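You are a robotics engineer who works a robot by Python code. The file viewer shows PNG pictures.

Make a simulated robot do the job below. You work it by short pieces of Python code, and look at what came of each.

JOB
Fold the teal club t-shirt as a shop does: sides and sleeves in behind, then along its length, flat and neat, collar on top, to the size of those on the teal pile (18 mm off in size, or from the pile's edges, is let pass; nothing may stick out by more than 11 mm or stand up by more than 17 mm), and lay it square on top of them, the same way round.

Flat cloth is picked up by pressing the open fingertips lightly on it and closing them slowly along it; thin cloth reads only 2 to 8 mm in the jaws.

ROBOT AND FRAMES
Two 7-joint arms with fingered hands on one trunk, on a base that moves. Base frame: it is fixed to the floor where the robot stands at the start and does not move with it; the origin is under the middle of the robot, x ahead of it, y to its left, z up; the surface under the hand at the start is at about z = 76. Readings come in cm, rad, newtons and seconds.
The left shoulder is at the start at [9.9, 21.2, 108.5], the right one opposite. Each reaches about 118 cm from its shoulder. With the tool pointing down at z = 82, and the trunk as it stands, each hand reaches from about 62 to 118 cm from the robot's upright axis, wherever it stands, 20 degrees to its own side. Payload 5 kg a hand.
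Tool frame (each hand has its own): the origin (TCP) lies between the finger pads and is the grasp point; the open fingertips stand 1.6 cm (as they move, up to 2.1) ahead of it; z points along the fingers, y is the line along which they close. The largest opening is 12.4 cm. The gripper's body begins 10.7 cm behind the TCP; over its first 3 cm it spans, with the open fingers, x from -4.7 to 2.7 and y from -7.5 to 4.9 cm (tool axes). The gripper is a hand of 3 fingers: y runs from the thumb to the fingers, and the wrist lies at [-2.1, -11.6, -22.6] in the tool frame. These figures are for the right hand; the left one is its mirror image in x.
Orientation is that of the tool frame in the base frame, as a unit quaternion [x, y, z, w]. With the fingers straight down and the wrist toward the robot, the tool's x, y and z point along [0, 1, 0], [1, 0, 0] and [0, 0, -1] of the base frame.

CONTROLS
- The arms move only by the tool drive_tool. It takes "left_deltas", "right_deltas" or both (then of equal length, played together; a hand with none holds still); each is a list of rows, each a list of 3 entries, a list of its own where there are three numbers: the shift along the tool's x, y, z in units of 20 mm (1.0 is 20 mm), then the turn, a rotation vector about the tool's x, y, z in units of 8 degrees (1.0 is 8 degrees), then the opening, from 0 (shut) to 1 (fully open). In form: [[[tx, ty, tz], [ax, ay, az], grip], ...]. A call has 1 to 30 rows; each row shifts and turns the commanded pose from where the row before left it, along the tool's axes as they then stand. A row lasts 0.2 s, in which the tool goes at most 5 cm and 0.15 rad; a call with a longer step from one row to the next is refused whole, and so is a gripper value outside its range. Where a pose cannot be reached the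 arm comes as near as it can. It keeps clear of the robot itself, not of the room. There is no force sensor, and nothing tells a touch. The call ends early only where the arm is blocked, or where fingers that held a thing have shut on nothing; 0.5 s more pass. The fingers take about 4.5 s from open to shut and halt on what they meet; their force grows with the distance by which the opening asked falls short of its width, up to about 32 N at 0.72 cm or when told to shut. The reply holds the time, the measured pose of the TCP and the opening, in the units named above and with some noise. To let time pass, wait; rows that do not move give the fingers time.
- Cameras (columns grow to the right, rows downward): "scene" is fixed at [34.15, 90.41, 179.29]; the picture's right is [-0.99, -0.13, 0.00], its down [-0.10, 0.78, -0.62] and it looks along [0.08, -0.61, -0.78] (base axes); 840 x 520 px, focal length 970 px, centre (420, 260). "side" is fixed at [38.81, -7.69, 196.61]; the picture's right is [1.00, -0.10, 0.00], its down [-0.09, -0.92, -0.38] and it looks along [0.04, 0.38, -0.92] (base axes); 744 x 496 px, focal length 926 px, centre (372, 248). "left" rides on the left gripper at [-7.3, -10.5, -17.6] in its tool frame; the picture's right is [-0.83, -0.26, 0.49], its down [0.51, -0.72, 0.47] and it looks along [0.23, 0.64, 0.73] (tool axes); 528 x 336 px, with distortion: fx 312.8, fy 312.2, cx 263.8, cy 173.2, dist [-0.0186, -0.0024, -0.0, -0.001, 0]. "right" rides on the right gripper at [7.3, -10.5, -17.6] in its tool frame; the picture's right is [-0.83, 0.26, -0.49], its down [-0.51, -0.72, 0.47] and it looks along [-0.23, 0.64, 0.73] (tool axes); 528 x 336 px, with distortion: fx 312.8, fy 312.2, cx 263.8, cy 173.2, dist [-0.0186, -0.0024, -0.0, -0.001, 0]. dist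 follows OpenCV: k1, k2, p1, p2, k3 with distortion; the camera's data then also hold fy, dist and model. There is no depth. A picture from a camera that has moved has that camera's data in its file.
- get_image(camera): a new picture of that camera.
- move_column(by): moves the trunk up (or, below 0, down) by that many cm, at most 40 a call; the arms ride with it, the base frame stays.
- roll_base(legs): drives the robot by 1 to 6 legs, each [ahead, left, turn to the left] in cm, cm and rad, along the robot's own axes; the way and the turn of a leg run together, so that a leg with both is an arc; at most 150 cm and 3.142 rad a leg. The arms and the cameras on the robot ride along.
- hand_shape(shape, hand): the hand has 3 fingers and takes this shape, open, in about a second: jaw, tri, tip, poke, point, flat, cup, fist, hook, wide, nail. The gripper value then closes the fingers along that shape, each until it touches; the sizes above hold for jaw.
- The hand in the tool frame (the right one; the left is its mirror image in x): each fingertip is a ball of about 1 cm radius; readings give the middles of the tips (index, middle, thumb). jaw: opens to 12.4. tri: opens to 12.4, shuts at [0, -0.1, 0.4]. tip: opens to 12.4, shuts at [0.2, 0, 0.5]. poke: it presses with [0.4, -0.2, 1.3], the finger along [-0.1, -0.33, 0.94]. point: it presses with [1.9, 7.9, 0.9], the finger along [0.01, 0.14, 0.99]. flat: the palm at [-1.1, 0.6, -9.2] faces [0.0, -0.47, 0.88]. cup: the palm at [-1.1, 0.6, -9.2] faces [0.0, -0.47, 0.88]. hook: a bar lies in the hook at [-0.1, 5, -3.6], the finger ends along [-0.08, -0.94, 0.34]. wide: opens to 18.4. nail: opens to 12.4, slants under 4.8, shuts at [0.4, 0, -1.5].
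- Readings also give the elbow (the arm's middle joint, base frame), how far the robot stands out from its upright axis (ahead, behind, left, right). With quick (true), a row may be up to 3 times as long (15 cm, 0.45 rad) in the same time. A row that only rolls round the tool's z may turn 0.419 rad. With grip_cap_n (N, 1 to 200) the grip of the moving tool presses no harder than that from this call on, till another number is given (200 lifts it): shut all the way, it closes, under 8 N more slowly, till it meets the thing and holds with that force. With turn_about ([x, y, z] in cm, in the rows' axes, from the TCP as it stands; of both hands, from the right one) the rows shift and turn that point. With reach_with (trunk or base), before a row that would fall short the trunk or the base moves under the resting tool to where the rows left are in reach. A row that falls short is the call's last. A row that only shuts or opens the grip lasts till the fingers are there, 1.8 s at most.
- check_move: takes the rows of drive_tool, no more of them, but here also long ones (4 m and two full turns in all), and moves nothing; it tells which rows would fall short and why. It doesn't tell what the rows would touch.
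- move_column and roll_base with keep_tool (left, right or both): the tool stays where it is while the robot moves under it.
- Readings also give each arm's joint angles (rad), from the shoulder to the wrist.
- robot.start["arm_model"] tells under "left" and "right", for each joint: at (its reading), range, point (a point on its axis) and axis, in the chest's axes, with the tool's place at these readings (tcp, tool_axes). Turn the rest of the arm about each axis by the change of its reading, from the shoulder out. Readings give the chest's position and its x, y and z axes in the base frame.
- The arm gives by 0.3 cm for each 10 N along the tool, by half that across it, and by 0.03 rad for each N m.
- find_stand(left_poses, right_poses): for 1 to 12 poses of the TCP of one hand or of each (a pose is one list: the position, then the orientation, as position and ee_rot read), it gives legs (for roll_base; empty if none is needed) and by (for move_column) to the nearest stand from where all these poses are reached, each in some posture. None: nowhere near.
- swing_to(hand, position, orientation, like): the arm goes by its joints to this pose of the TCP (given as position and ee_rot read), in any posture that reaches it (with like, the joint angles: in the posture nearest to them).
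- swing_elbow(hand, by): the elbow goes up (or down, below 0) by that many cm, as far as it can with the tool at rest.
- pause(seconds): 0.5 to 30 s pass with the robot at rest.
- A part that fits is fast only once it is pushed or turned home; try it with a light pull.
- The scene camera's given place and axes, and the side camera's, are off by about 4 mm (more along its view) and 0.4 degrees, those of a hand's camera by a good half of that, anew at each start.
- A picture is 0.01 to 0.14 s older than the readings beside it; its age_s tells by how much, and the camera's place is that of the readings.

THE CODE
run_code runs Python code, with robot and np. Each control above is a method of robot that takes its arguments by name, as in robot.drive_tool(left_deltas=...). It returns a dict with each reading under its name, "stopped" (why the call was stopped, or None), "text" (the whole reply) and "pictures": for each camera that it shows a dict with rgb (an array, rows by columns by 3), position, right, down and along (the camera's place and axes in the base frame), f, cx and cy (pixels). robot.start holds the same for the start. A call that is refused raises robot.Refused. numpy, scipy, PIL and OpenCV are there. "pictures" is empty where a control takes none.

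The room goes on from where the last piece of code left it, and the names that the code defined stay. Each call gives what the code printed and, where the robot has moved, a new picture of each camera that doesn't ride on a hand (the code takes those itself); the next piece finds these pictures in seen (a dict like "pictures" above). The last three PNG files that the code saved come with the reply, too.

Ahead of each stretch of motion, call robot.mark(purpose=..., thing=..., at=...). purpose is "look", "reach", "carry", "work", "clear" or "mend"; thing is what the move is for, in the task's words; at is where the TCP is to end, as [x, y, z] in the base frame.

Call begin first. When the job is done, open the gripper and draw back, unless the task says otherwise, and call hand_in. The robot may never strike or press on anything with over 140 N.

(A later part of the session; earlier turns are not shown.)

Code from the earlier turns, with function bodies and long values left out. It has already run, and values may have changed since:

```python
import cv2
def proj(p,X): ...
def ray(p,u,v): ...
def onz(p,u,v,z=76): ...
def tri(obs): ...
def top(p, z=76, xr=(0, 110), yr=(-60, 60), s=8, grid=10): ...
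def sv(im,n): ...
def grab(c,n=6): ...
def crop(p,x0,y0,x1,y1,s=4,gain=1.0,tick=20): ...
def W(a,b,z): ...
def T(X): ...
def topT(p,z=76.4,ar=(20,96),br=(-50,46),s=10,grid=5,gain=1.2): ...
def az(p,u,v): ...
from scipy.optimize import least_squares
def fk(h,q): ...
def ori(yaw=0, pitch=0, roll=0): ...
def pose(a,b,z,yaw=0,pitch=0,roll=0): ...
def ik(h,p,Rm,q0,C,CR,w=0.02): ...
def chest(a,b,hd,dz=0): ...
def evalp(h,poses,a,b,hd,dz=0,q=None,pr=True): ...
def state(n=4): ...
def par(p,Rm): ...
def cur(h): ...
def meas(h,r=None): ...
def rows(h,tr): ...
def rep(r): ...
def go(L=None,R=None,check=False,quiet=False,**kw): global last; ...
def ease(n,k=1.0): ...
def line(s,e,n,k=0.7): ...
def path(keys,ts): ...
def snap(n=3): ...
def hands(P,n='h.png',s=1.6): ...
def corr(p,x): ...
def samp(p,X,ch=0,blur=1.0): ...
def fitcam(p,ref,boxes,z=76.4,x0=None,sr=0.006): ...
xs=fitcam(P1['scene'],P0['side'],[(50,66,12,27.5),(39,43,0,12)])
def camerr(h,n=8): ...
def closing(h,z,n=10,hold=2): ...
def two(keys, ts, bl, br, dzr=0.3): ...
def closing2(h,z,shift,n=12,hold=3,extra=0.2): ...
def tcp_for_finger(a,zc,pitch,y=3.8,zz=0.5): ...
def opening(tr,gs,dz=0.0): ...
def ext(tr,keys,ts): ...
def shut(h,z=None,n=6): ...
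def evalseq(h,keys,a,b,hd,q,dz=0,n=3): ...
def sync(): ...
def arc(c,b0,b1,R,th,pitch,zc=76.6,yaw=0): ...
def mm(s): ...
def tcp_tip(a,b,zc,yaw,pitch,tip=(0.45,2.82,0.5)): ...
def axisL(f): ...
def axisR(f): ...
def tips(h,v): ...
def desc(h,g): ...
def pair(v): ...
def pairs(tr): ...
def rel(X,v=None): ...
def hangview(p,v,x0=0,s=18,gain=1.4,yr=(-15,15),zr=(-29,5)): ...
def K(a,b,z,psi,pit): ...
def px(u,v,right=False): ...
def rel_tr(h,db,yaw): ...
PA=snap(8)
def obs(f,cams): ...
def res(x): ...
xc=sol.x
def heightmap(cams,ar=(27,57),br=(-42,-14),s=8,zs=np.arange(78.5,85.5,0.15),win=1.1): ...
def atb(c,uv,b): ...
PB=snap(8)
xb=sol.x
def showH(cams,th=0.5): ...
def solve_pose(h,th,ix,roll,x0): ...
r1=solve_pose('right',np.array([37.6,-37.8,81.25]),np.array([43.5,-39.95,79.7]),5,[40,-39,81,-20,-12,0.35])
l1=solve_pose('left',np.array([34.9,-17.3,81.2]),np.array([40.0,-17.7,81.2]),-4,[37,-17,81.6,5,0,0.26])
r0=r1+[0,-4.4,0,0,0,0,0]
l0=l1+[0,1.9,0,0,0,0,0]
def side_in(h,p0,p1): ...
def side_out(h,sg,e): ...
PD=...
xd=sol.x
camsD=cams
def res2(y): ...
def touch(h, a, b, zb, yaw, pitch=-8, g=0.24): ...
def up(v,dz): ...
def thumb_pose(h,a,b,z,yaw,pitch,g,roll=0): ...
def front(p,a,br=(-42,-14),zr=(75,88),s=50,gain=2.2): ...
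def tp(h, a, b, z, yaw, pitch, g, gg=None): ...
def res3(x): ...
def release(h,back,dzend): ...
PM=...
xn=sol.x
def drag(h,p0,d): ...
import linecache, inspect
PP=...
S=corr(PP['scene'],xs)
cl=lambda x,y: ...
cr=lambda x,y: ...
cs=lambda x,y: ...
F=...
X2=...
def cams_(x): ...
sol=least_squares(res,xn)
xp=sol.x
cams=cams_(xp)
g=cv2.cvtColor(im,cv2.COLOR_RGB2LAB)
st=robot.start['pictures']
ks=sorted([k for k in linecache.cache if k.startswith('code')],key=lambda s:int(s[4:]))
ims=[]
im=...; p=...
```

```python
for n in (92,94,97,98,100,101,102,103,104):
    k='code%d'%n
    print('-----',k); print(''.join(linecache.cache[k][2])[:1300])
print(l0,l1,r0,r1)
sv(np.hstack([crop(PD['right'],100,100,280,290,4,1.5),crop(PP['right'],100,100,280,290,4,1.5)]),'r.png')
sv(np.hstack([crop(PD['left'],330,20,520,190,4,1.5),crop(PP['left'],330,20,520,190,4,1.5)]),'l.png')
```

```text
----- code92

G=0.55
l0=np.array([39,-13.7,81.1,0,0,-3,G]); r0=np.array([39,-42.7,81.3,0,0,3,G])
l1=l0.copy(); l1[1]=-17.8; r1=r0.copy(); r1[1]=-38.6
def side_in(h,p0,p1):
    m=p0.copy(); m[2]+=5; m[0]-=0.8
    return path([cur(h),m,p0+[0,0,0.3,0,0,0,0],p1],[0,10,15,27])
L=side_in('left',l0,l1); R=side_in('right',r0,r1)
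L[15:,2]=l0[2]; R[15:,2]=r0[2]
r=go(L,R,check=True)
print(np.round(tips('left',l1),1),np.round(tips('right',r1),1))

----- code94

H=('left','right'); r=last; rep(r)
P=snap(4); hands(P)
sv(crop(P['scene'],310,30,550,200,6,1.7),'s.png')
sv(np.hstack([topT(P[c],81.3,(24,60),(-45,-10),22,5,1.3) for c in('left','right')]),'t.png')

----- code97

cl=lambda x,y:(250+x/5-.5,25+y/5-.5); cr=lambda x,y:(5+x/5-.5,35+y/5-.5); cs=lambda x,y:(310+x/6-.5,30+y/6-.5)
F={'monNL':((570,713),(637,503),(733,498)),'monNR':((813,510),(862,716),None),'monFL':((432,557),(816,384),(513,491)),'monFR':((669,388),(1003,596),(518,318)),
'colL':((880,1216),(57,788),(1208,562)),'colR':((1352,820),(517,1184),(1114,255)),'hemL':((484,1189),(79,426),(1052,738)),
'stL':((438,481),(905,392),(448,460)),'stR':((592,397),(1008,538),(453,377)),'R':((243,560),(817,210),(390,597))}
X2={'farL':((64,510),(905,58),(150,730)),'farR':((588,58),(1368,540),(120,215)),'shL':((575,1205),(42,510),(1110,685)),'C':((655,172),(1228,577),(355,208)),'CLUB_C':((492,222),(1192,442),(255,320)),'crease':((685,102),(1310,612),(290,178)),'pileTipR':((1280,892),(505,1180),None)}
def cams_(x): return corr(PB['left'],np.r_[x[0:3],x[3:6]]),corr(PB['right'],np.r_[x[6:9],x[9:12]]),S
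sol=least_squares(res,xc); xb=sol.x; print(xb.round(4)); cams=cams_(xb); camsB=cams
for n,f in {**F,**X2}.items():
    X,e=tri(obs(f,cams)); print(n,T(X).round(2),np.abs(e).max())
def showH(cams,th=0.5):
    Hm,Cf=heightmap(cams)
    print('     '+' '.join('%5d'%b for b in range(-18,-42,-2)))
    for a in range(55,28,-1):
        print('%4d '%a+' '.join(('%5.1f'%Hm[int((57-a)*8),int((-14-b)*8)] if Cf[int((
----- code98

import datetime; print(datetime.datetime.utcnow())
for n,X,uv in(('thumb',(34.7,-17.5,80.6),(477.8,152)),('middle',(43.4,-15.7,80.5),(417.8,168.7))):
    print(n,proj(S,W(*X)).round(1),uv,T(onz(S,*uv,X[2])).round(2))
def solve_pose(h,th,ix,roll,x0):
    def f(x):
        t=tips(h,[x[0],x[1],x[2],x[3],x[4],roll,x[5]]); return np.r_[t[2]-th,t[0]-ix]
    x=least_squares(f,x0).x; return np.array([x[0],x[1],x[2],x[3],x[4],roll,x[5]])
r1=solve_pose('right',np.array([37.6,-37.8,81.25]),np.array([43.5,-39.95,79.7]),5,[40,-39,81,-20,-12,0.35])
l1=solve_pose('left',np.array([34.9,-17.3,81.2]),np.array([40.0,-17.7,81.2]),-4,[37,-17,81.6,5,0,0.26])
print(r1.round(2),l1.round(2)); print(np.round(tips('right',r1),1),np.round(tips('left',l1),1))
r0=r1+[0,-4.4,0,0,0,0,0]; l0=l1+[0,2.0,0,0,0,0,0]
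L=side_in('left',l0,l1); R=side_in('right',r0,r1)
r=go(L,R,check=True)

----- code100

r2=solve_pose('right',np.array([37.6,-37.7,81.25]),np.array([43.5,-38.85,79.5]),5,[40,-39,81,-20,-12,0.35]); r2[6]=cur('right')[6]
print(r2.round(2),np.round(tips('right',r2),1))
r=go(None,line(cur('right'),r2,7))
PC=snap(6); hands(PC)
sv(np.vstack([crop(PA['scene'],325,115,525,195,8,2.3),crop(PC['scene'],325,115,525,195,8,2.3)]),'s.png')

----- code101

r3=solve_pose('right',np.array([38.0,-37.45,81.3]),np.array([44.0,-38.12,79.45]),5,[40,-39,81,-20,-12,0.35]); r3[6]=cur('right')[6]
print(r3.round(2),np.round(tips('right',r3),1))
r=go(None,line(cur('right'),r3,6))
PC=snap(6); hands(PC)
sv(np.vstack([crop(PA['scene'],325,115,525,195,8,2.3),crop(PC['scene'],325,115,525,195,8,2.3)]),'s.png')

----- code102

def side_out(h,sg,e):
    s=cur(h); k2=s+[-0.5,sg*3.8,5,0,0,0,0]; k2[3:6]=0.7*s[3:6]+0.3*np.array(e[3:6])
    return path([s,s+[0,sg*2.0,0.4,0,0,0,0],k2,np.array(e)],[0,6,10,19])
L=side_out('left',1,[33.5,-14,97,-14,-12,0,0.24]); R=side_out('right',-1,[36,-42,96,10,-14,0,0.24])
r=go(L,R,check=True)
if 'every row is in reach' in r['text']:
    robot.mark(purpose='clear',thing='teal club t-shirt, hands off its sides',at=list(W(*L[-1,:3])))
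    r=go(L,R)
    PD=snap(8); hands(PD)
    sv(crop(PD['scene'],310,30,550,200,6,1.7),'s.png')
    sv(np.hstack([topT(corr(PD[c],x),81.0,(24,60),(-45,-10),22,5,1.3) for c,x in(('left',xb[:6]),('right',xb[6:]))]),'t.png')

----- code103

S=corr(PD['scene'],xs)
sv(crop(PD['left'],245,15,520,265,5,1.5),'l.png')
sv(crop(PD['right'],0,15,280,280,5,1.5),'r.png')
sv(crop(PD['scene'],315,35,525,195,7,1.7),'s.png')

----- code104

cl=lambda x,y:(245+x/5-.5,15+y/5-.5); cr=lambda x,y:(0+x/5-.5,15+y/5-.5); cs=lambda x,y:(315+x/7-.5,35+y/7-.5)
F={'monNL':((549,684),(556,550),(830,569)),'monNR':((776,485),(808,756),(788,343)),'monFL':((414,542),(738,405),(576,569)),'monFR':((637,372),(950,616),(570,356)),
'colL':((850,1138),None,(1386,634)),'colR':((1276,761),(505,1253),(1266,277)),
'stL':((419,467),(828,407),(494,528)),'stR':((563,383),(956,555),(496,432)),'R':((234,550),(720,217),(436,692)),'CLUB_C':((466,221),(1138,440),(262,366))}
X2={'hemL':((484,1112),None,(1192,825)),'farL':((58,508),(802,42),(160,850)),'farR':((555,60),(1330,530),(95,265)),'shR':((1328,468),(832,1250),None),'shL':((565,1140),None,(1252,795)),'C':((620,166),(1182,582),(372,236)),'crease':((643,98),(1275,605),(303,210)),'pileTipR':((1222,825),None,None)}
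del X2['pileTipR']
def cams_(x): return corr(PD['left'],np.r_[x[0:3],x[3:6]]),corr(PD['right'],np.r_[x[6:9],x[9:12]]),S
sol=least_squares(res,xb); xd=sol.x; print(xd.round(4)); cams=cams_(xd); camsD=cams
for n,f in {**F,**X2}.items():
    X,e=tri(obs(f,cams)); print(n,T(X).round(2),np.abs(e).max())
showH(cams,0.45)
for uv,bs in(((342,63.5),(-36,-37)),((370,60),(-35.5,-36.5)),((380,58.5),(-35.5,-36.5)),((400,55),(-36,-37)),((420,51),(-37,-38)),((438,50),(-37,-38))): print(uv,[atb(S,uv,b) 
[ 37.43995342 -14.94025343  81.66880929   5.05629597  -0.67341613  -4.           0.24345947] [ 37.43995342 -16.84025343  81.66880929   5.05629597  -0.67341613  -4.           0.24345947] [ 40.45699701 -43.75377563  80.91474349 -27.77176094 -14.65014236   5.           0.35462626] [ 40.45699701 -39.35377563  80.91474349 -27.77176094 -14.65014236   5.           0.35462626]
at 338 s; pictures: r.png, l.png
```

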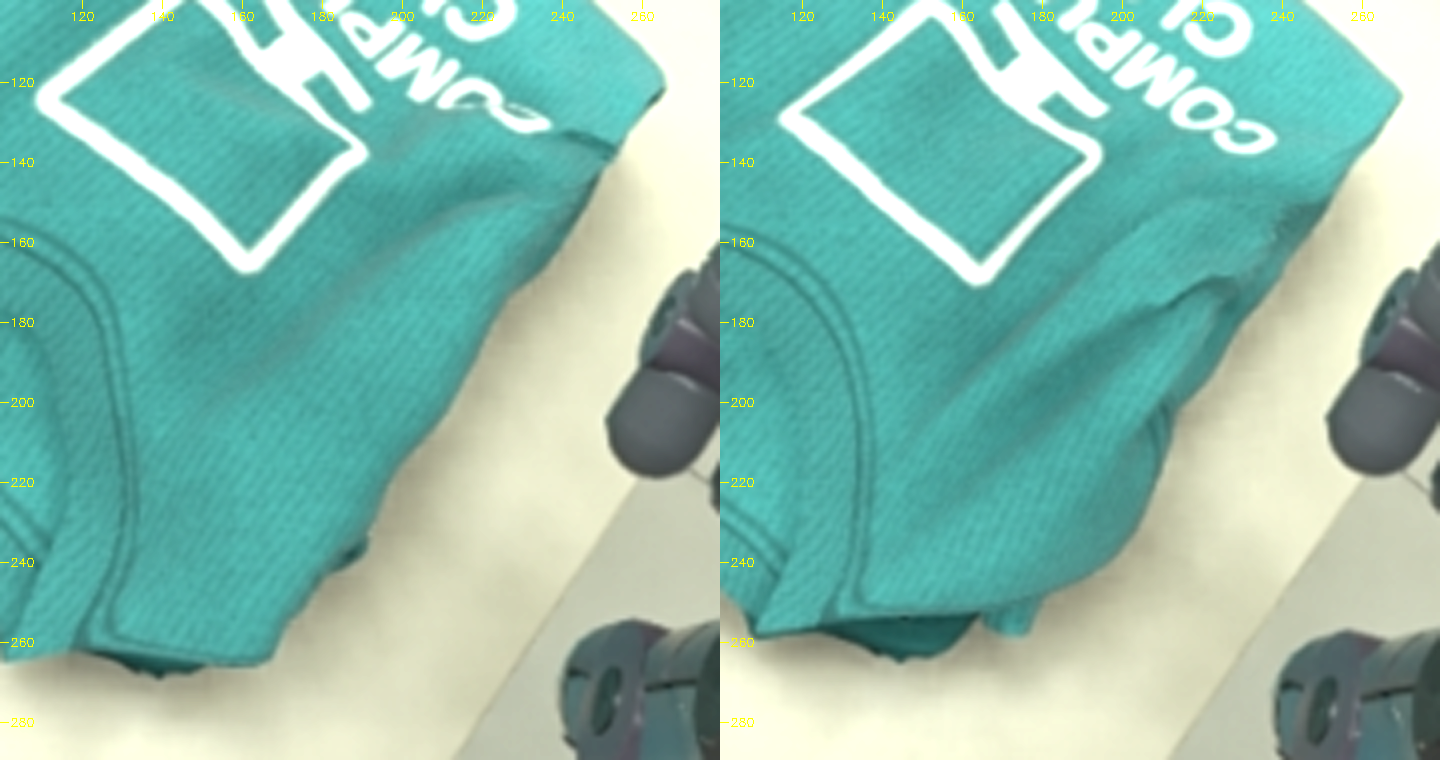

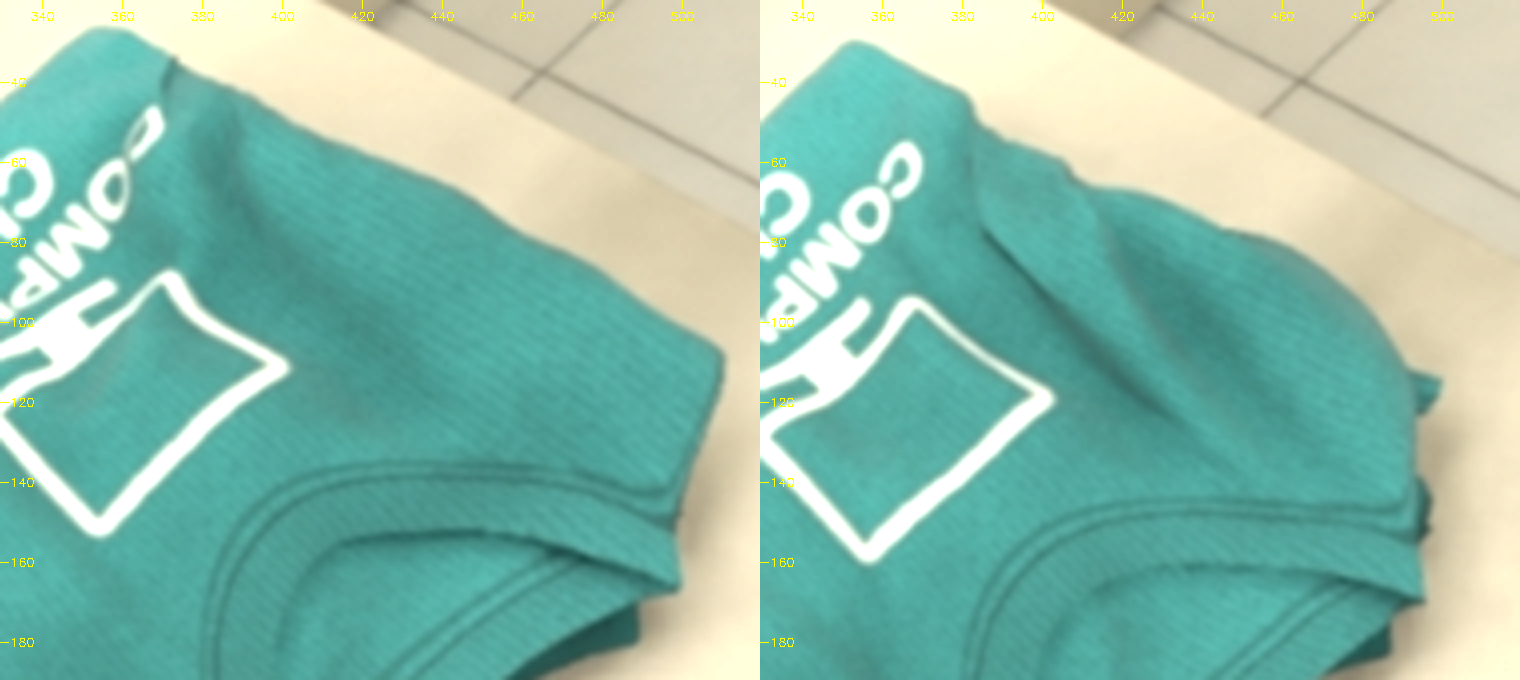

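```python
def enh(im,c=3):
    g=cv2.cvtColor(np.ascontiguousarray(im),cv2.COLOR_RGB2LAB); g[...,0]=cv2.createCLAHE(c,(4,4)).apply(g[...,0]); return cv2.cvtColor(g,cv2.COLOR_LAB2RGB)
showH(camsD,0.4)
sv(np.hstack([enh(crop(PM['left'],230,0,528,336,3,1.3)),enh(crop(PM['right'],0,0,300,336,3,1.3))]),'m.png')
sv(np.hstack([topT(corr(P_['right'],x),81.5,(26,58),(-45,-24),24,5,1.4) for P_,x in((PA,xc[6:]),(PB,xb[6:]),(PD,xd[6:]))]),'t.png')
print([T(np.array(PM[c]['position'])).round(1) for c in ('left','right')],[T(np.array(PP[c]['position'])).round(1) for c in ('left','right','scene')])
```

```text
-18   -20   -22   -24   -26   -28   -30   -32   -34   -36   -38   -40
  55     .  81.2     .  80.2  80.0  80.2  80.8  81.1  80.9  81.1  81.2     .
  54     .  81.2     .     .  82.4  81.7  81.2  81.2  81.1  81.1  81.5     .
  53     .  81.2     .     .  82.6  81.7  81.5  82.0  82.0  81.4  81.7     .
  52  79.9  81.4     .  82.6  82.6  81.7  81.5  82.0  82.1  82.1  82.1     .
  51  79.9  81.5  82.6  82.6  82.4  81.7  81.5  82.0  82.1  82.3  82.1     .
  50  79.9  81.7  82.6  82.4  82.3  81.1  81.4  81.8  82.0     .  82.0  81.8
  49  79.9  81.8  82.4  82.4  82.0  81.1  80.9  81.4  81.8  83.2  82.0     .
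  48  82.0  82.0  82.4  81.7  81.4  81.2  80.9  81.2  83.3  83.2     .     .
  47  82.0  82.0  82.3  81.7  82.0  81.5  81.4  81.2  83.3  83.3     .     .
  46  81.8  82.0  82.1  82.1  82.0  81.7  81.5  81.5  83.2  83.3     .     .
  45  81.8  81.8  82.0  82.0  82.0  81.7  81.7  81.8  83.0     .     .     .
  44     .  81.8  82.0  82.0  82.0  81.8  81.7  81.8  82.0  82.9     .  82.3
  43     .     .  81.8  81.8  81.8  81.8  81.7  81.7  81.8  82.9  82.7  82.4
  42     .     .  81.8  81.8  81.8  82.4  81.8  81.7  81.7  82.7  82.6  82.6
  41     .     .  81.8  81.8  81.8  82.4  82.4  81.8  81.8  82.7  82.6  82.6
  40     .     .  81.8  81.8  82.0  82.4  82.6  82.1  82.0  82.7  82.6  82.6
  39     .     .  81.8  81.8  82.0  82.4  82.6  82.1  82.0  82.6  82.6  82.6
  38     .     .  81.8  81.8  82.0  82.4  82.4  82.1  82.0     .  82.6  82.4
  37     .     .  82.3  81.8  82.0  82.1  82.3  82.3     .     .     .     .
  36     .     .     .  82.0  81.8  81.8     .     .     .     .     .     .
  35     .     .     .  81.8     .  81.8     .     .     .     .     .     .
  34     .     .     .     .     .     .     .     .     .     .     .     .
  33     .  80.5  80.2     .     .     .     .     .     .     .     .     .
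  32  80.5  80.2  80.2     .     .     .     .     .     .     .     .     .
  31  80.2  80.2     .     .  79.3  78.7     .     .     .     .     .     .
  30  80.2  80.3     .     .  79.3  78.5  78.5     .     .     .     .     .
  29  80.2  80.8     .     .  79.0  78.5  78.5     .     .     .     .     .
[array([  5.2, -21.7,  90.7]), array([  7.4, -30.4,  96. ])] [array([ 25.2, -19.6, 117.5]), array([ 28.3, -35.5, 117.6]), array([ 58.7,  76.8, 179.3])]
at 338 s; pictures: m.png, t.png
```

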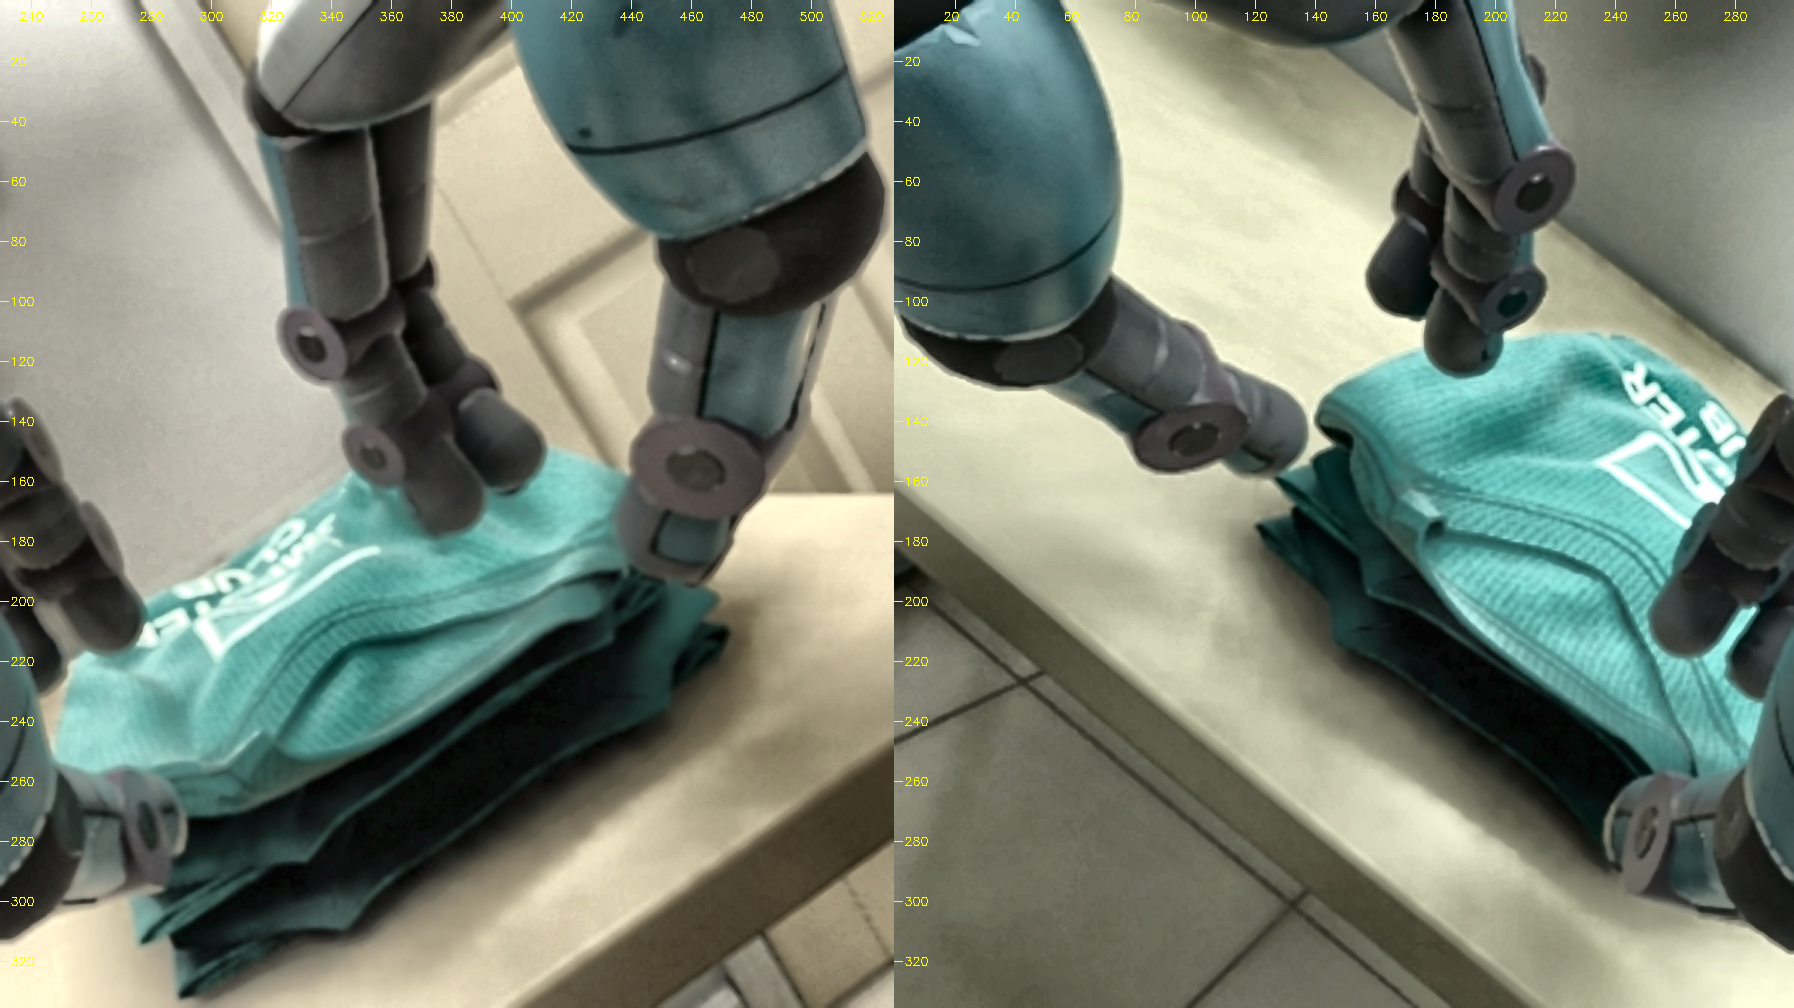

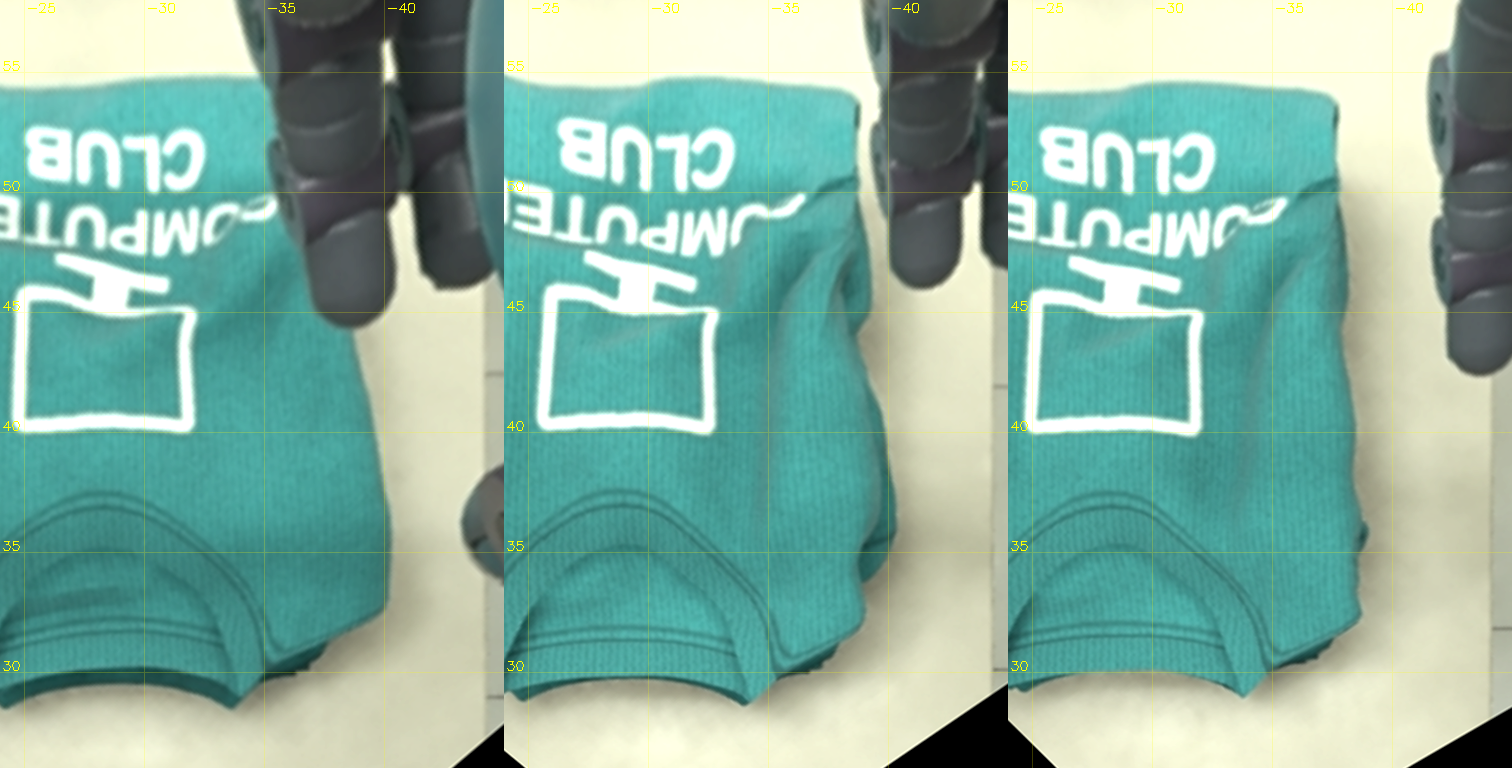

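```python
q1=solve_pose('right',np.array([36.9,-37.2,82.05]),np.array([41.9,-37.5,82.05]),0,[39,-37,82.5,-12,0,0.24])
q0=q1+[1.0,-3.9,0,0,0,0,0]
print(q0.round(2),q1.round(2)); print(np.round(tips('right',q1),1))
R=side_in('right',q0,q1)
r=go(None,R,check=True)
if 'every row is in reach' in r['text']:
    robot.mark(purpose='mend',thing='teal club t-shirt, tuck its right side back in behind',at=list(W(*q1[:3])))
    r=go(None,R)
    PQ=snap(6)
    sv(np.hstack([crop(PQ['left'],245,0,528,285,3,1.5),crop(PQ['right'],60,51,360,336,3,1.5)]),'h.png')
    sv(crop(PQ['scene'],315,20,525,195,6,1.7),'s.png')
    sv(topT(corr(PQ['left'],xp[:6]),81.5,(24,58),(-45,-14),24,5,1.4),'t.png')
```

```text
[ 40.33 -41.67  82.55 -13.2   -0.     0.     0.23] [ 39.33 -37.77  82.55 -13.2   -0.     0.     0.23]
[[ 41.9 -37.5  82. ]
 [ 41.3 -39.9  82. ]
 [ 36.9 -37.2  82. ]]
every row is in reach
right fingertips at the last pose, as now bent (base frame): [[51.0, -24.0, 82.1], [51.2, -26.3, 82.1], [46.0, -25.1, 82.2]]
t 344.9 stopped None
left cmd [ 33.5  -14.    98.   -14.   -12.    -0.     0.25] 
   meas [ 33.43 -14.1   98.13 -13.93 -12.02  -0.03] w 3.15 tips [[-0.9, 2.44, 0.48], [1.58, 2.5, 0.55], [0.06, -2.59, 0.29]] 
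   q [1.6, 0.154, -1.435, 1.929, 0.873, -1.62, 1.227] elb [ 22.  33. 115.]
right cmd [ 39.33 -37.77  82.55 -13.2   -0.     0.     0.23] 
   meas [ 39.33 -37.86  82.6  -13.21   0.24  -0.25] w 2.92 tips [[0.75, 2.47, 0.52], [-1.48, 2.41, 0.56], [-0.02, -2.53, 0.24]] 
   q [0.904, 1.489, -1.126, 2.147, 0.435, -0.991, 1.532] elb [  1. -67. 125.]
at 345 s; pictures: scene, side, h.png, s.png, t.png
```

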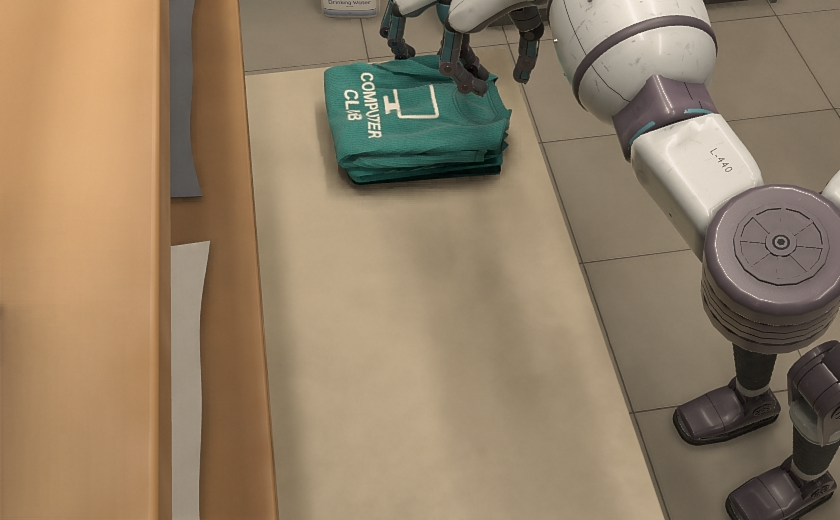

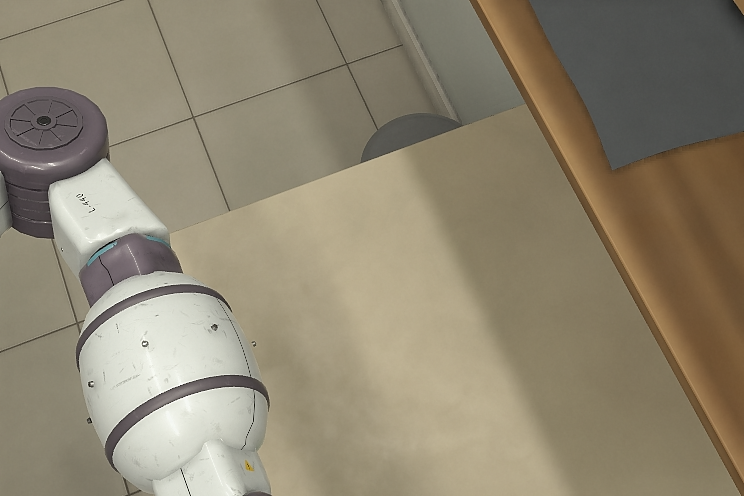

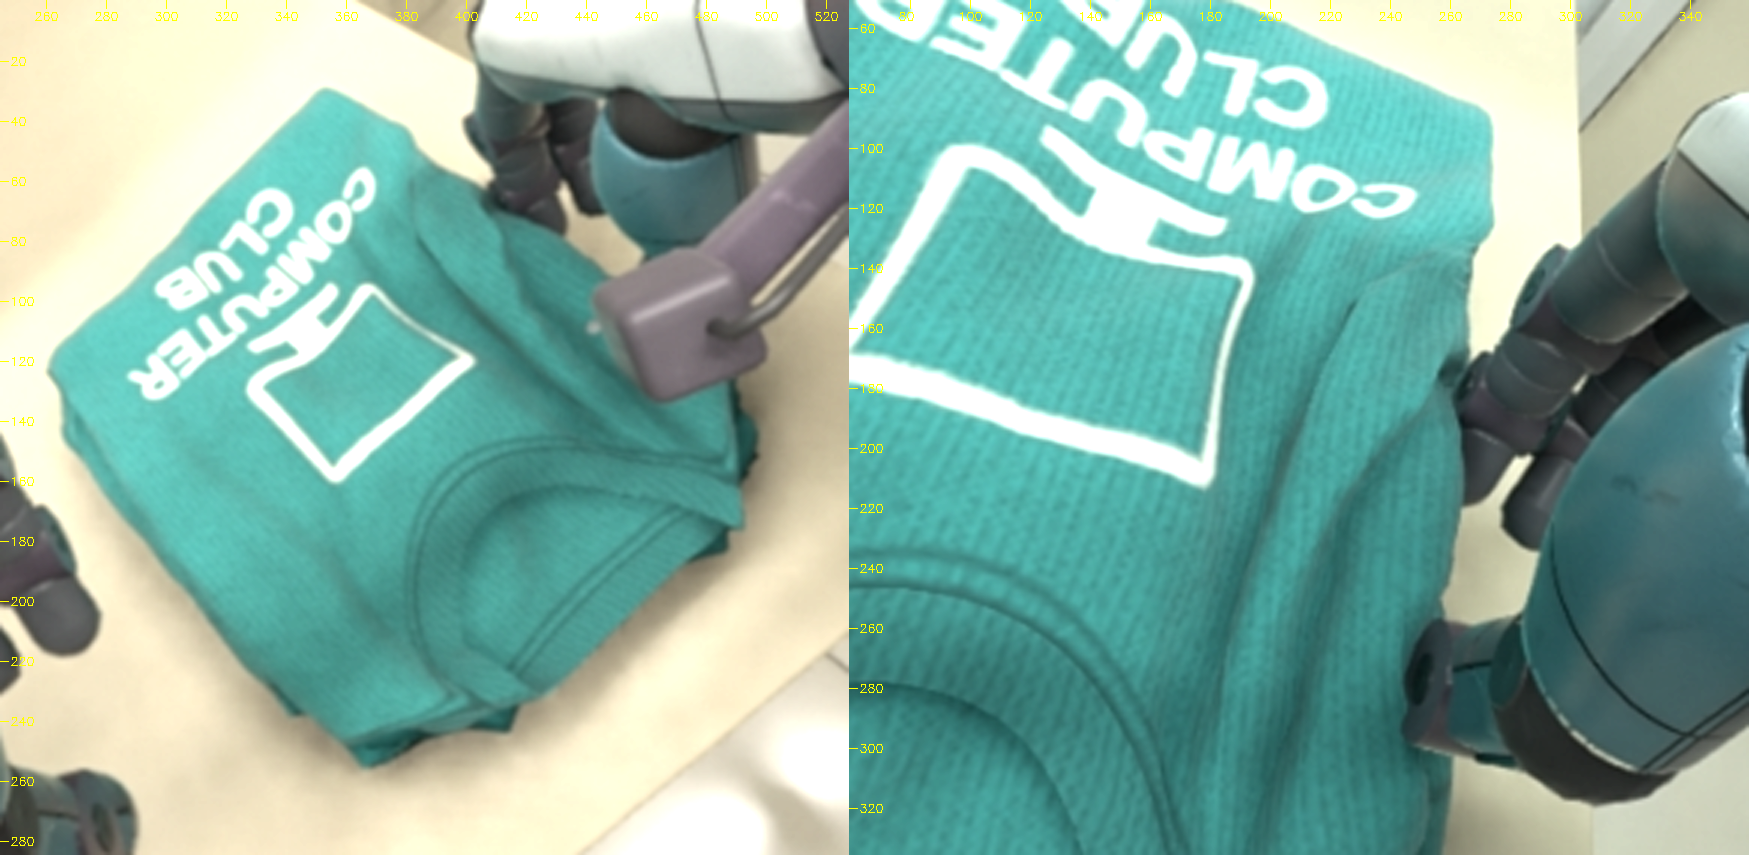

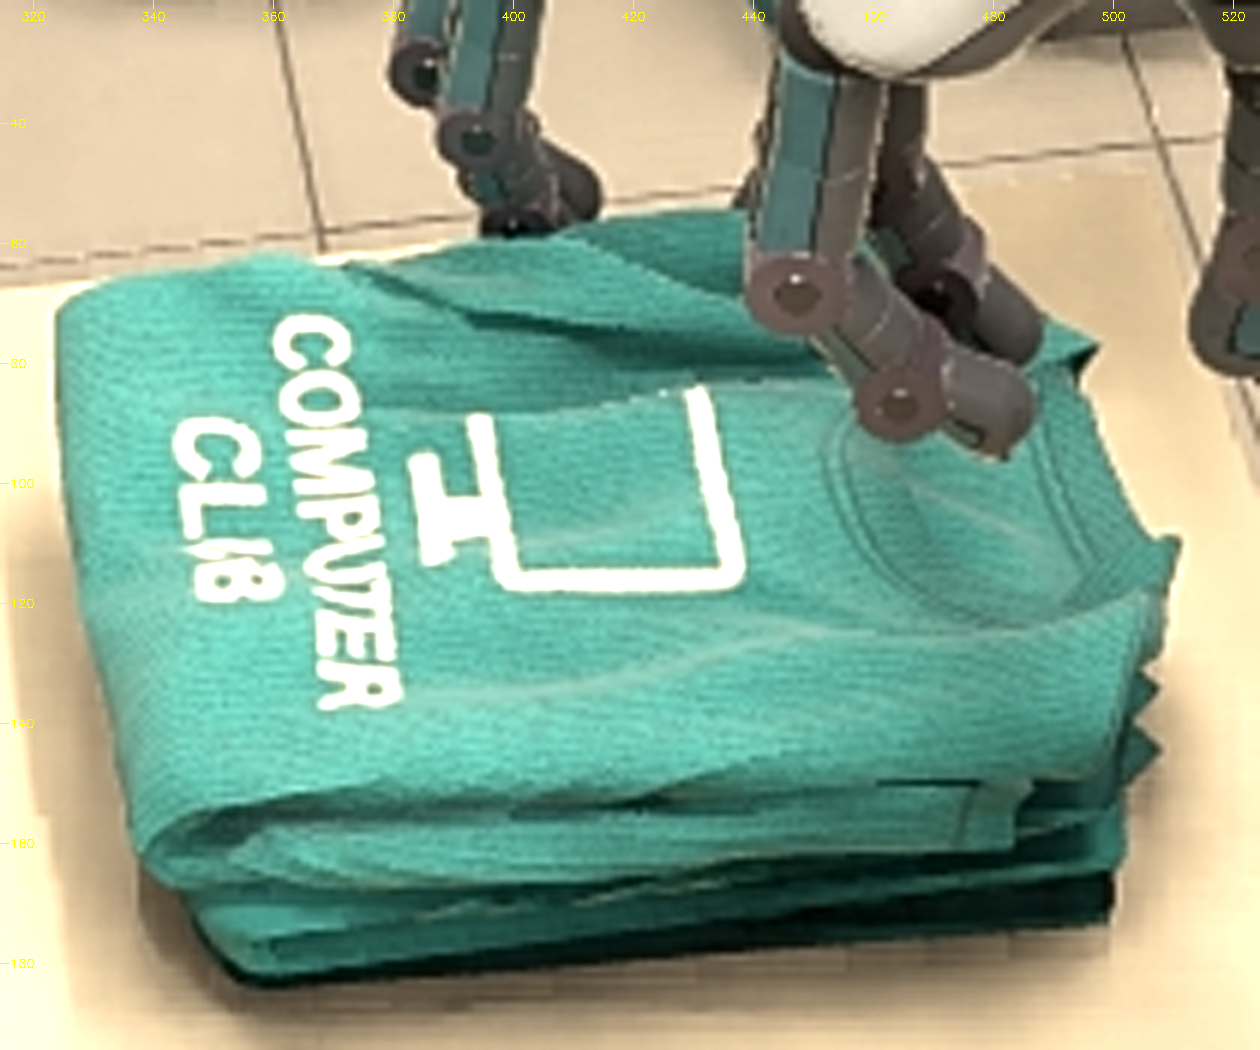

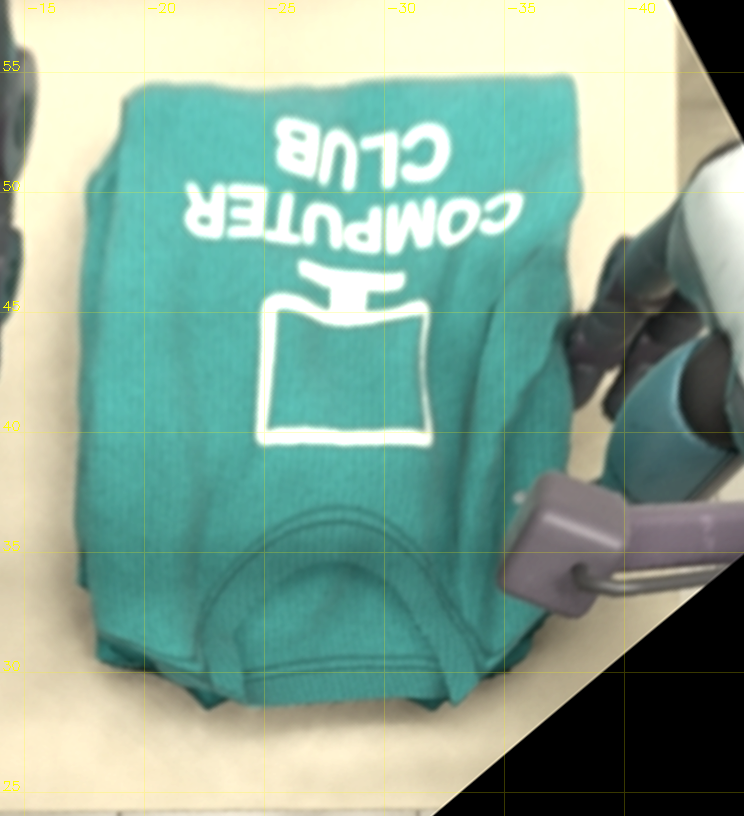

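```python
S=corr(PQ['scene'],xs)
cl=lambda x,y:(245+x/3-.5,0+y/3-.5); cr=lambda x,y:(60+(x-849)/3-.5,51+y/3-.5); cs=lambda x,y:(315+x/6-.5,20+y/6-.5)
F={'monNR':((468,360),(1205,478),(697,393)),'monFR':((370,291),(1245,268),(480,419)),'monFL':((255,388),(963,156),(512,579)),'stR':((332,288),(1222,226),(422,459)),'stL':((253,346),(1047,133),(435,556))}
def cams_(x): return corr(PQ['left'],x[:6]),corr(PQ['right'],x[6:]),S
sol=least_squares(res,xp); xq=sol.x; print(xq.round(4)); cams=cams_(xq); camsQ=cams
for n,f in F.items():
    X,e=tri(obs(f,cams)); print(n,T(X).round(2),np.abs(e).max())
print(T(np.array(cams[1]['position'])).round(1))
for uv,bs in(((358,62),(-35,-36,-37)),((390,59),(-34.5,-35.5,-36.5)),((408,57),(-34.5,-35.5,-36.5)),((420,55),(-35,-36,-37)),((435,54),(-35,-36,-37))): print(uv,[atb(S,uv,b) for b in bs])
sv(np.hstack([enh(topT(cams[1],82.5,(30,56),(-43,-26),36,5,1.4)),enh(topT(cams[0],82.5,(30,56),(-43,-26),36,5,1.4))]),'t.png')
sv(enh(crop(PQ['right'],120,80,380,336,5,1.3)),'r.png')
```

```text
[ 0.0279  0.0259  0.4066 -0.0028 -0.002   0.007   0.001   0.1551 -0.5584  0.0088  0.0002 -0.0165]
monNR [ 39.48 -31.44  82.01] 0.8
monFR [ 44.88 -31.29  82.02] 1.2
monFL [ 44.96 -25.08  82.36] 0.4
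stR [ 46.45 -30.61  81.49] 0.3
stL [ 46.65 -26.36  82.15] 1.0
[ 30.8 -28.1  99.5]
(358, 62) [array([ 49.8, -35. ,  84.8]), array([ 49.7, -36. ,  83.9]), array([ 49.6, -37. ,  83. ])]
(390, 59) [array([ 45. , -34.5,  85.1]), array([ 44.9, -35.5,  84.3]), array([ 44.8, -36.5,  83.4])]
(408, 57) [array([ 42.3, -34.5,  85.1]), array([ 42.2, -35.5,  84.3]), array([ 42. , -36.5,  83.4])]
(420, 55) [array([ 40.4, -35. ,  84.8]), array([ 40.3, -36. ,  84. ]), array([ 40.1, -37. ,  83.1])]
(435, 54) [array([ 38.2, -35. ,  84.7]), array([ 38. , -36. ,  83.9]), array([ 37.8, -37. ,  83. ])]
at 345 s; pictures: t.png, r.png
```

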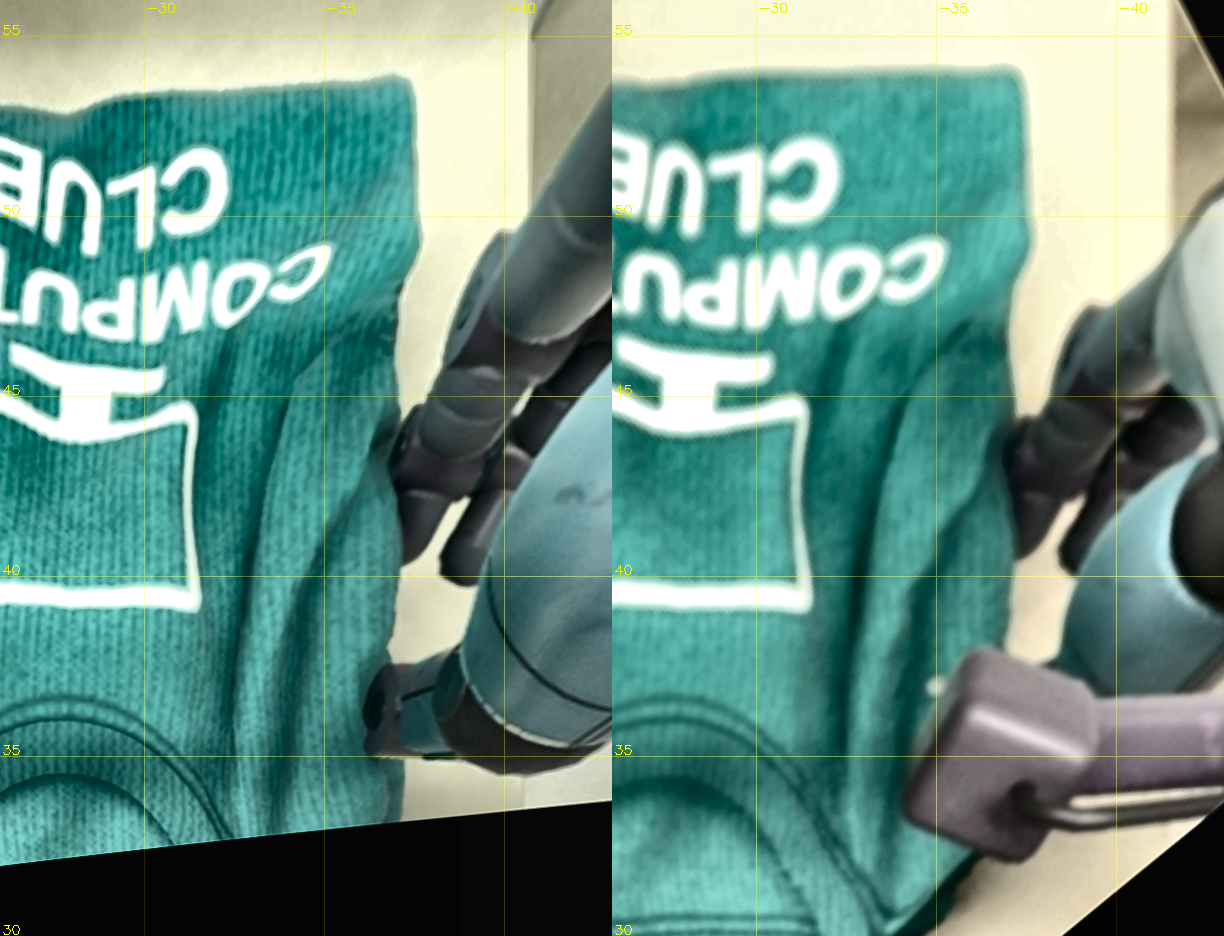

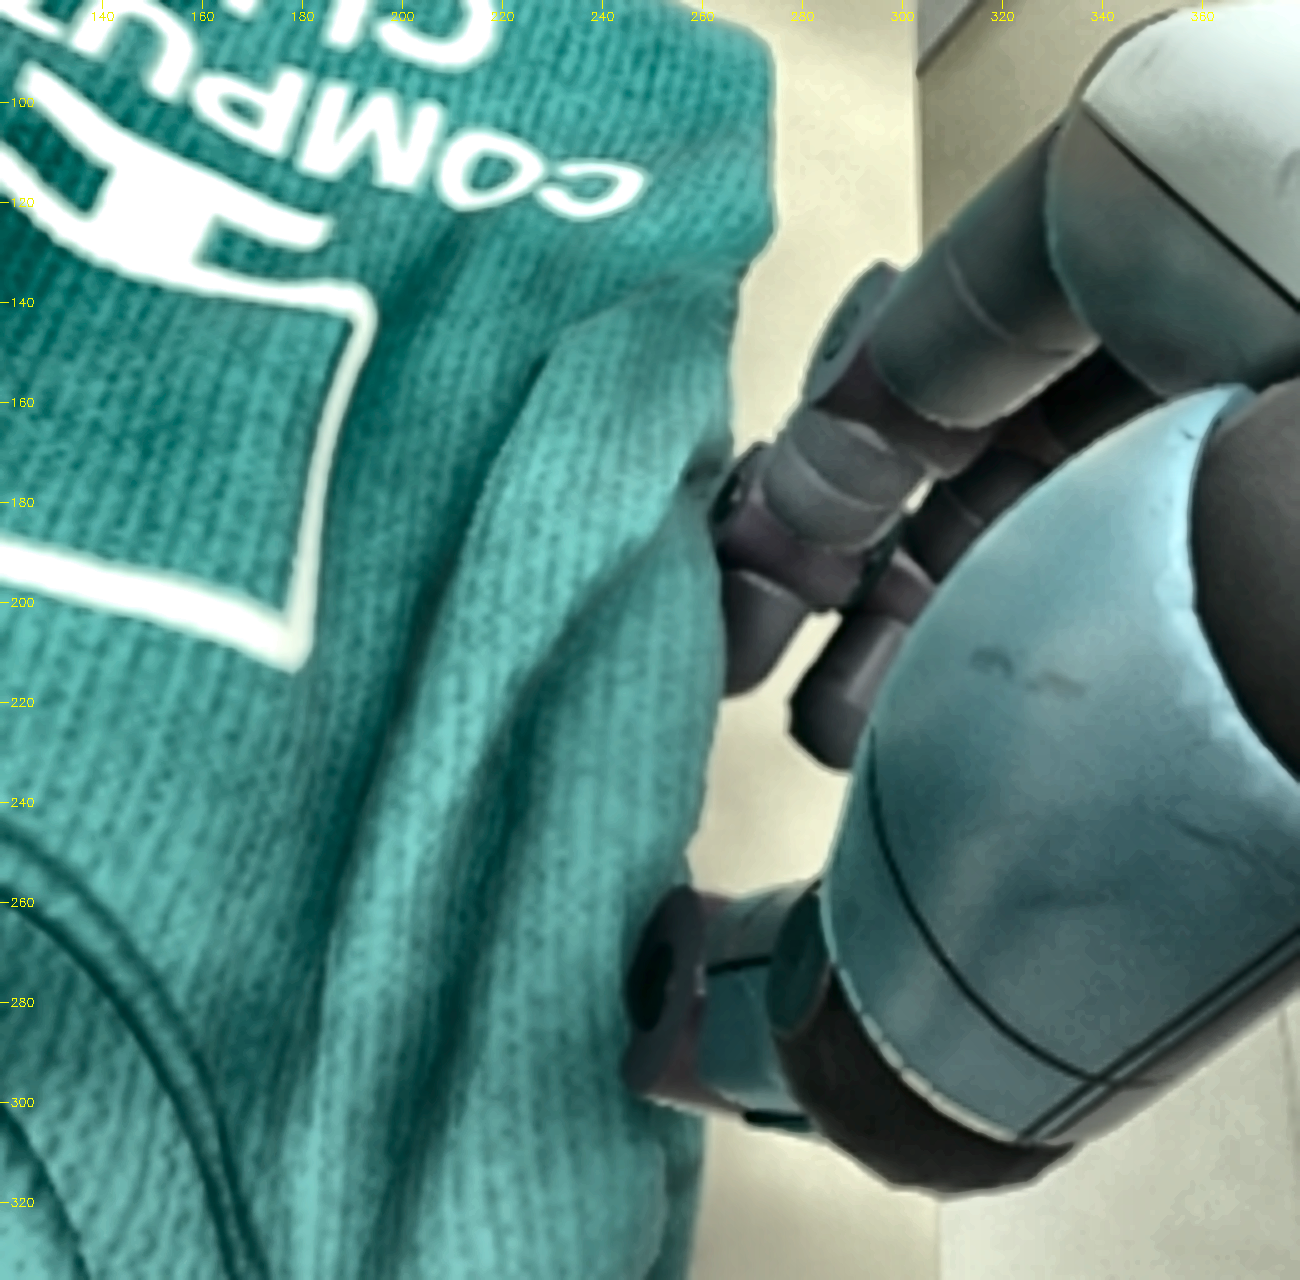

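```python
q2=solve_pose('right',np.array([36.6,-36.2,82.3]),np.array([41.6,-35.8,82.3]),0,[39,-37,82.5,-8,0,0.24]); q2[6]=cur('right')[6]
print(q2.round(2)); print(np.round(tips('right',q2),1))
A=line(cur('right'),q2,8)
e=np.array([37.5,-42.5,91,10,-10,0,0.24])
B=path([q2,q2+[0,-2.2,0.35,0,0,0,0],q2+[-0.2,-4.6,2.0,3,-2,0,0.005],e],[0,7,12,21])
R=np.vstack([A,B])
r=go(None,R,check=True)
if 'every row is in reach' in r['text']:
    robot.mark(purpose='mend',thing='teal club t-shirt, tuck its right side back in behind',at=list(W(*q2[:3])))
    r=go(None,A)
    PR0=snap(3)
    robot.mark(purpose='clear',thing='teal club t-shirt, hand off its side',at=list(W(*e[:3])))
    r=go(None,B)
    PR=snap(8)
    sv(np.hstack([crop(PR0['right'],60,51,360,336,3,1.5),crop(PR['right'],0,36,300,321,3,1.5)]),'h.png')
    sv(crop(PR['scene'],315,20,525,195,6,1.7),'s.png')
    sv(np.hstack([topT(corr(PR[c],x),81.5,(24,58),(-45,-14),24,5,1.4) for c,x in(('left',xp[:6]),('right',xp[6:]))]),'t.png')
```

```text
[ 39.09 -36.43  82.8   -5.18   0.     0.     0.23]
[[ 41.6 -35.8  82.3]
 [ 41.4 -38.2  82.3]
 [ 36.6 -36.2  82.3]]
every row is in reach
right fingertips at the last pose, as now bent (base frame): [[49.8, -28.3, 90.2], [50.8, -30.3, 90.2], [45.9, -31.1, 91.2]]
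t 346.9 stopped None
left cmd [ 33.5  -14.    98.   -14.   -12.    -0.     0.25] 
   meas [ 33.43 -14.1   98.14 -13.93 -12.02  -0.03] w 3.15 tips [[-0.9, 2.44, 0.48], [1.58, 2.5, 0.55], [0.06, -2.59, 0.29]] 
   q [1.6, 0.154, -1.435, 1.929, 0.873, -1.62, 1.227] elb [ 22.  33. 115.]
right cmd [ 39.09 -36.43  82.8   -5.18  -0.     0.     0.23] 
   meas [ 39.09 -36.53  82.93  -5.09   0.13  -0.34] w 3.0 tips [[0.75, 2.47, 0.52], [-1.48, 2.41, 0.56], [-0.02, -2.58, 0.29]] 
   q [0.902, 1.501, -1.126, 2.152, 0.452, -0.899, 1.414] elb [  1. -67. 126.]
t 352.1 stopped None
left cmd [ 33.5  -14.    98.   -14.   -12.    -0.     0.25] 
   meas [ 33.43 -14.1   98.13 -13.93 -12.02  -0.03] w 3.15 tips [[-0.9, 2.44, 0.48], [1.58, 2.5, 0.55], [0.06, -2.59, 0.29]] 
   q [1.6, 0.154, -1.435, 1.929, 0.873, -1.62, 1.227] elb [ 22.  33. 115.]
right cmd [ 37.5  -42.5   91.    10.   -10.     0.     0.24] 
   meas [ 37.53 -42.63  91.04   9.69  -9.91  -0.34] w 3.01 tips [[0.75, 2.47, 0.52], [-1.48, 2.41, 0.56], [-0.02, -2.58, 0.29]] 
   q [0.929, 1.686, -0.995, 2.098, 1.103, -0.763, 0.703] elb [ -3. -68. 134.]
at 352 s; pictures: scene, side, h.png, s.png, t.png
```

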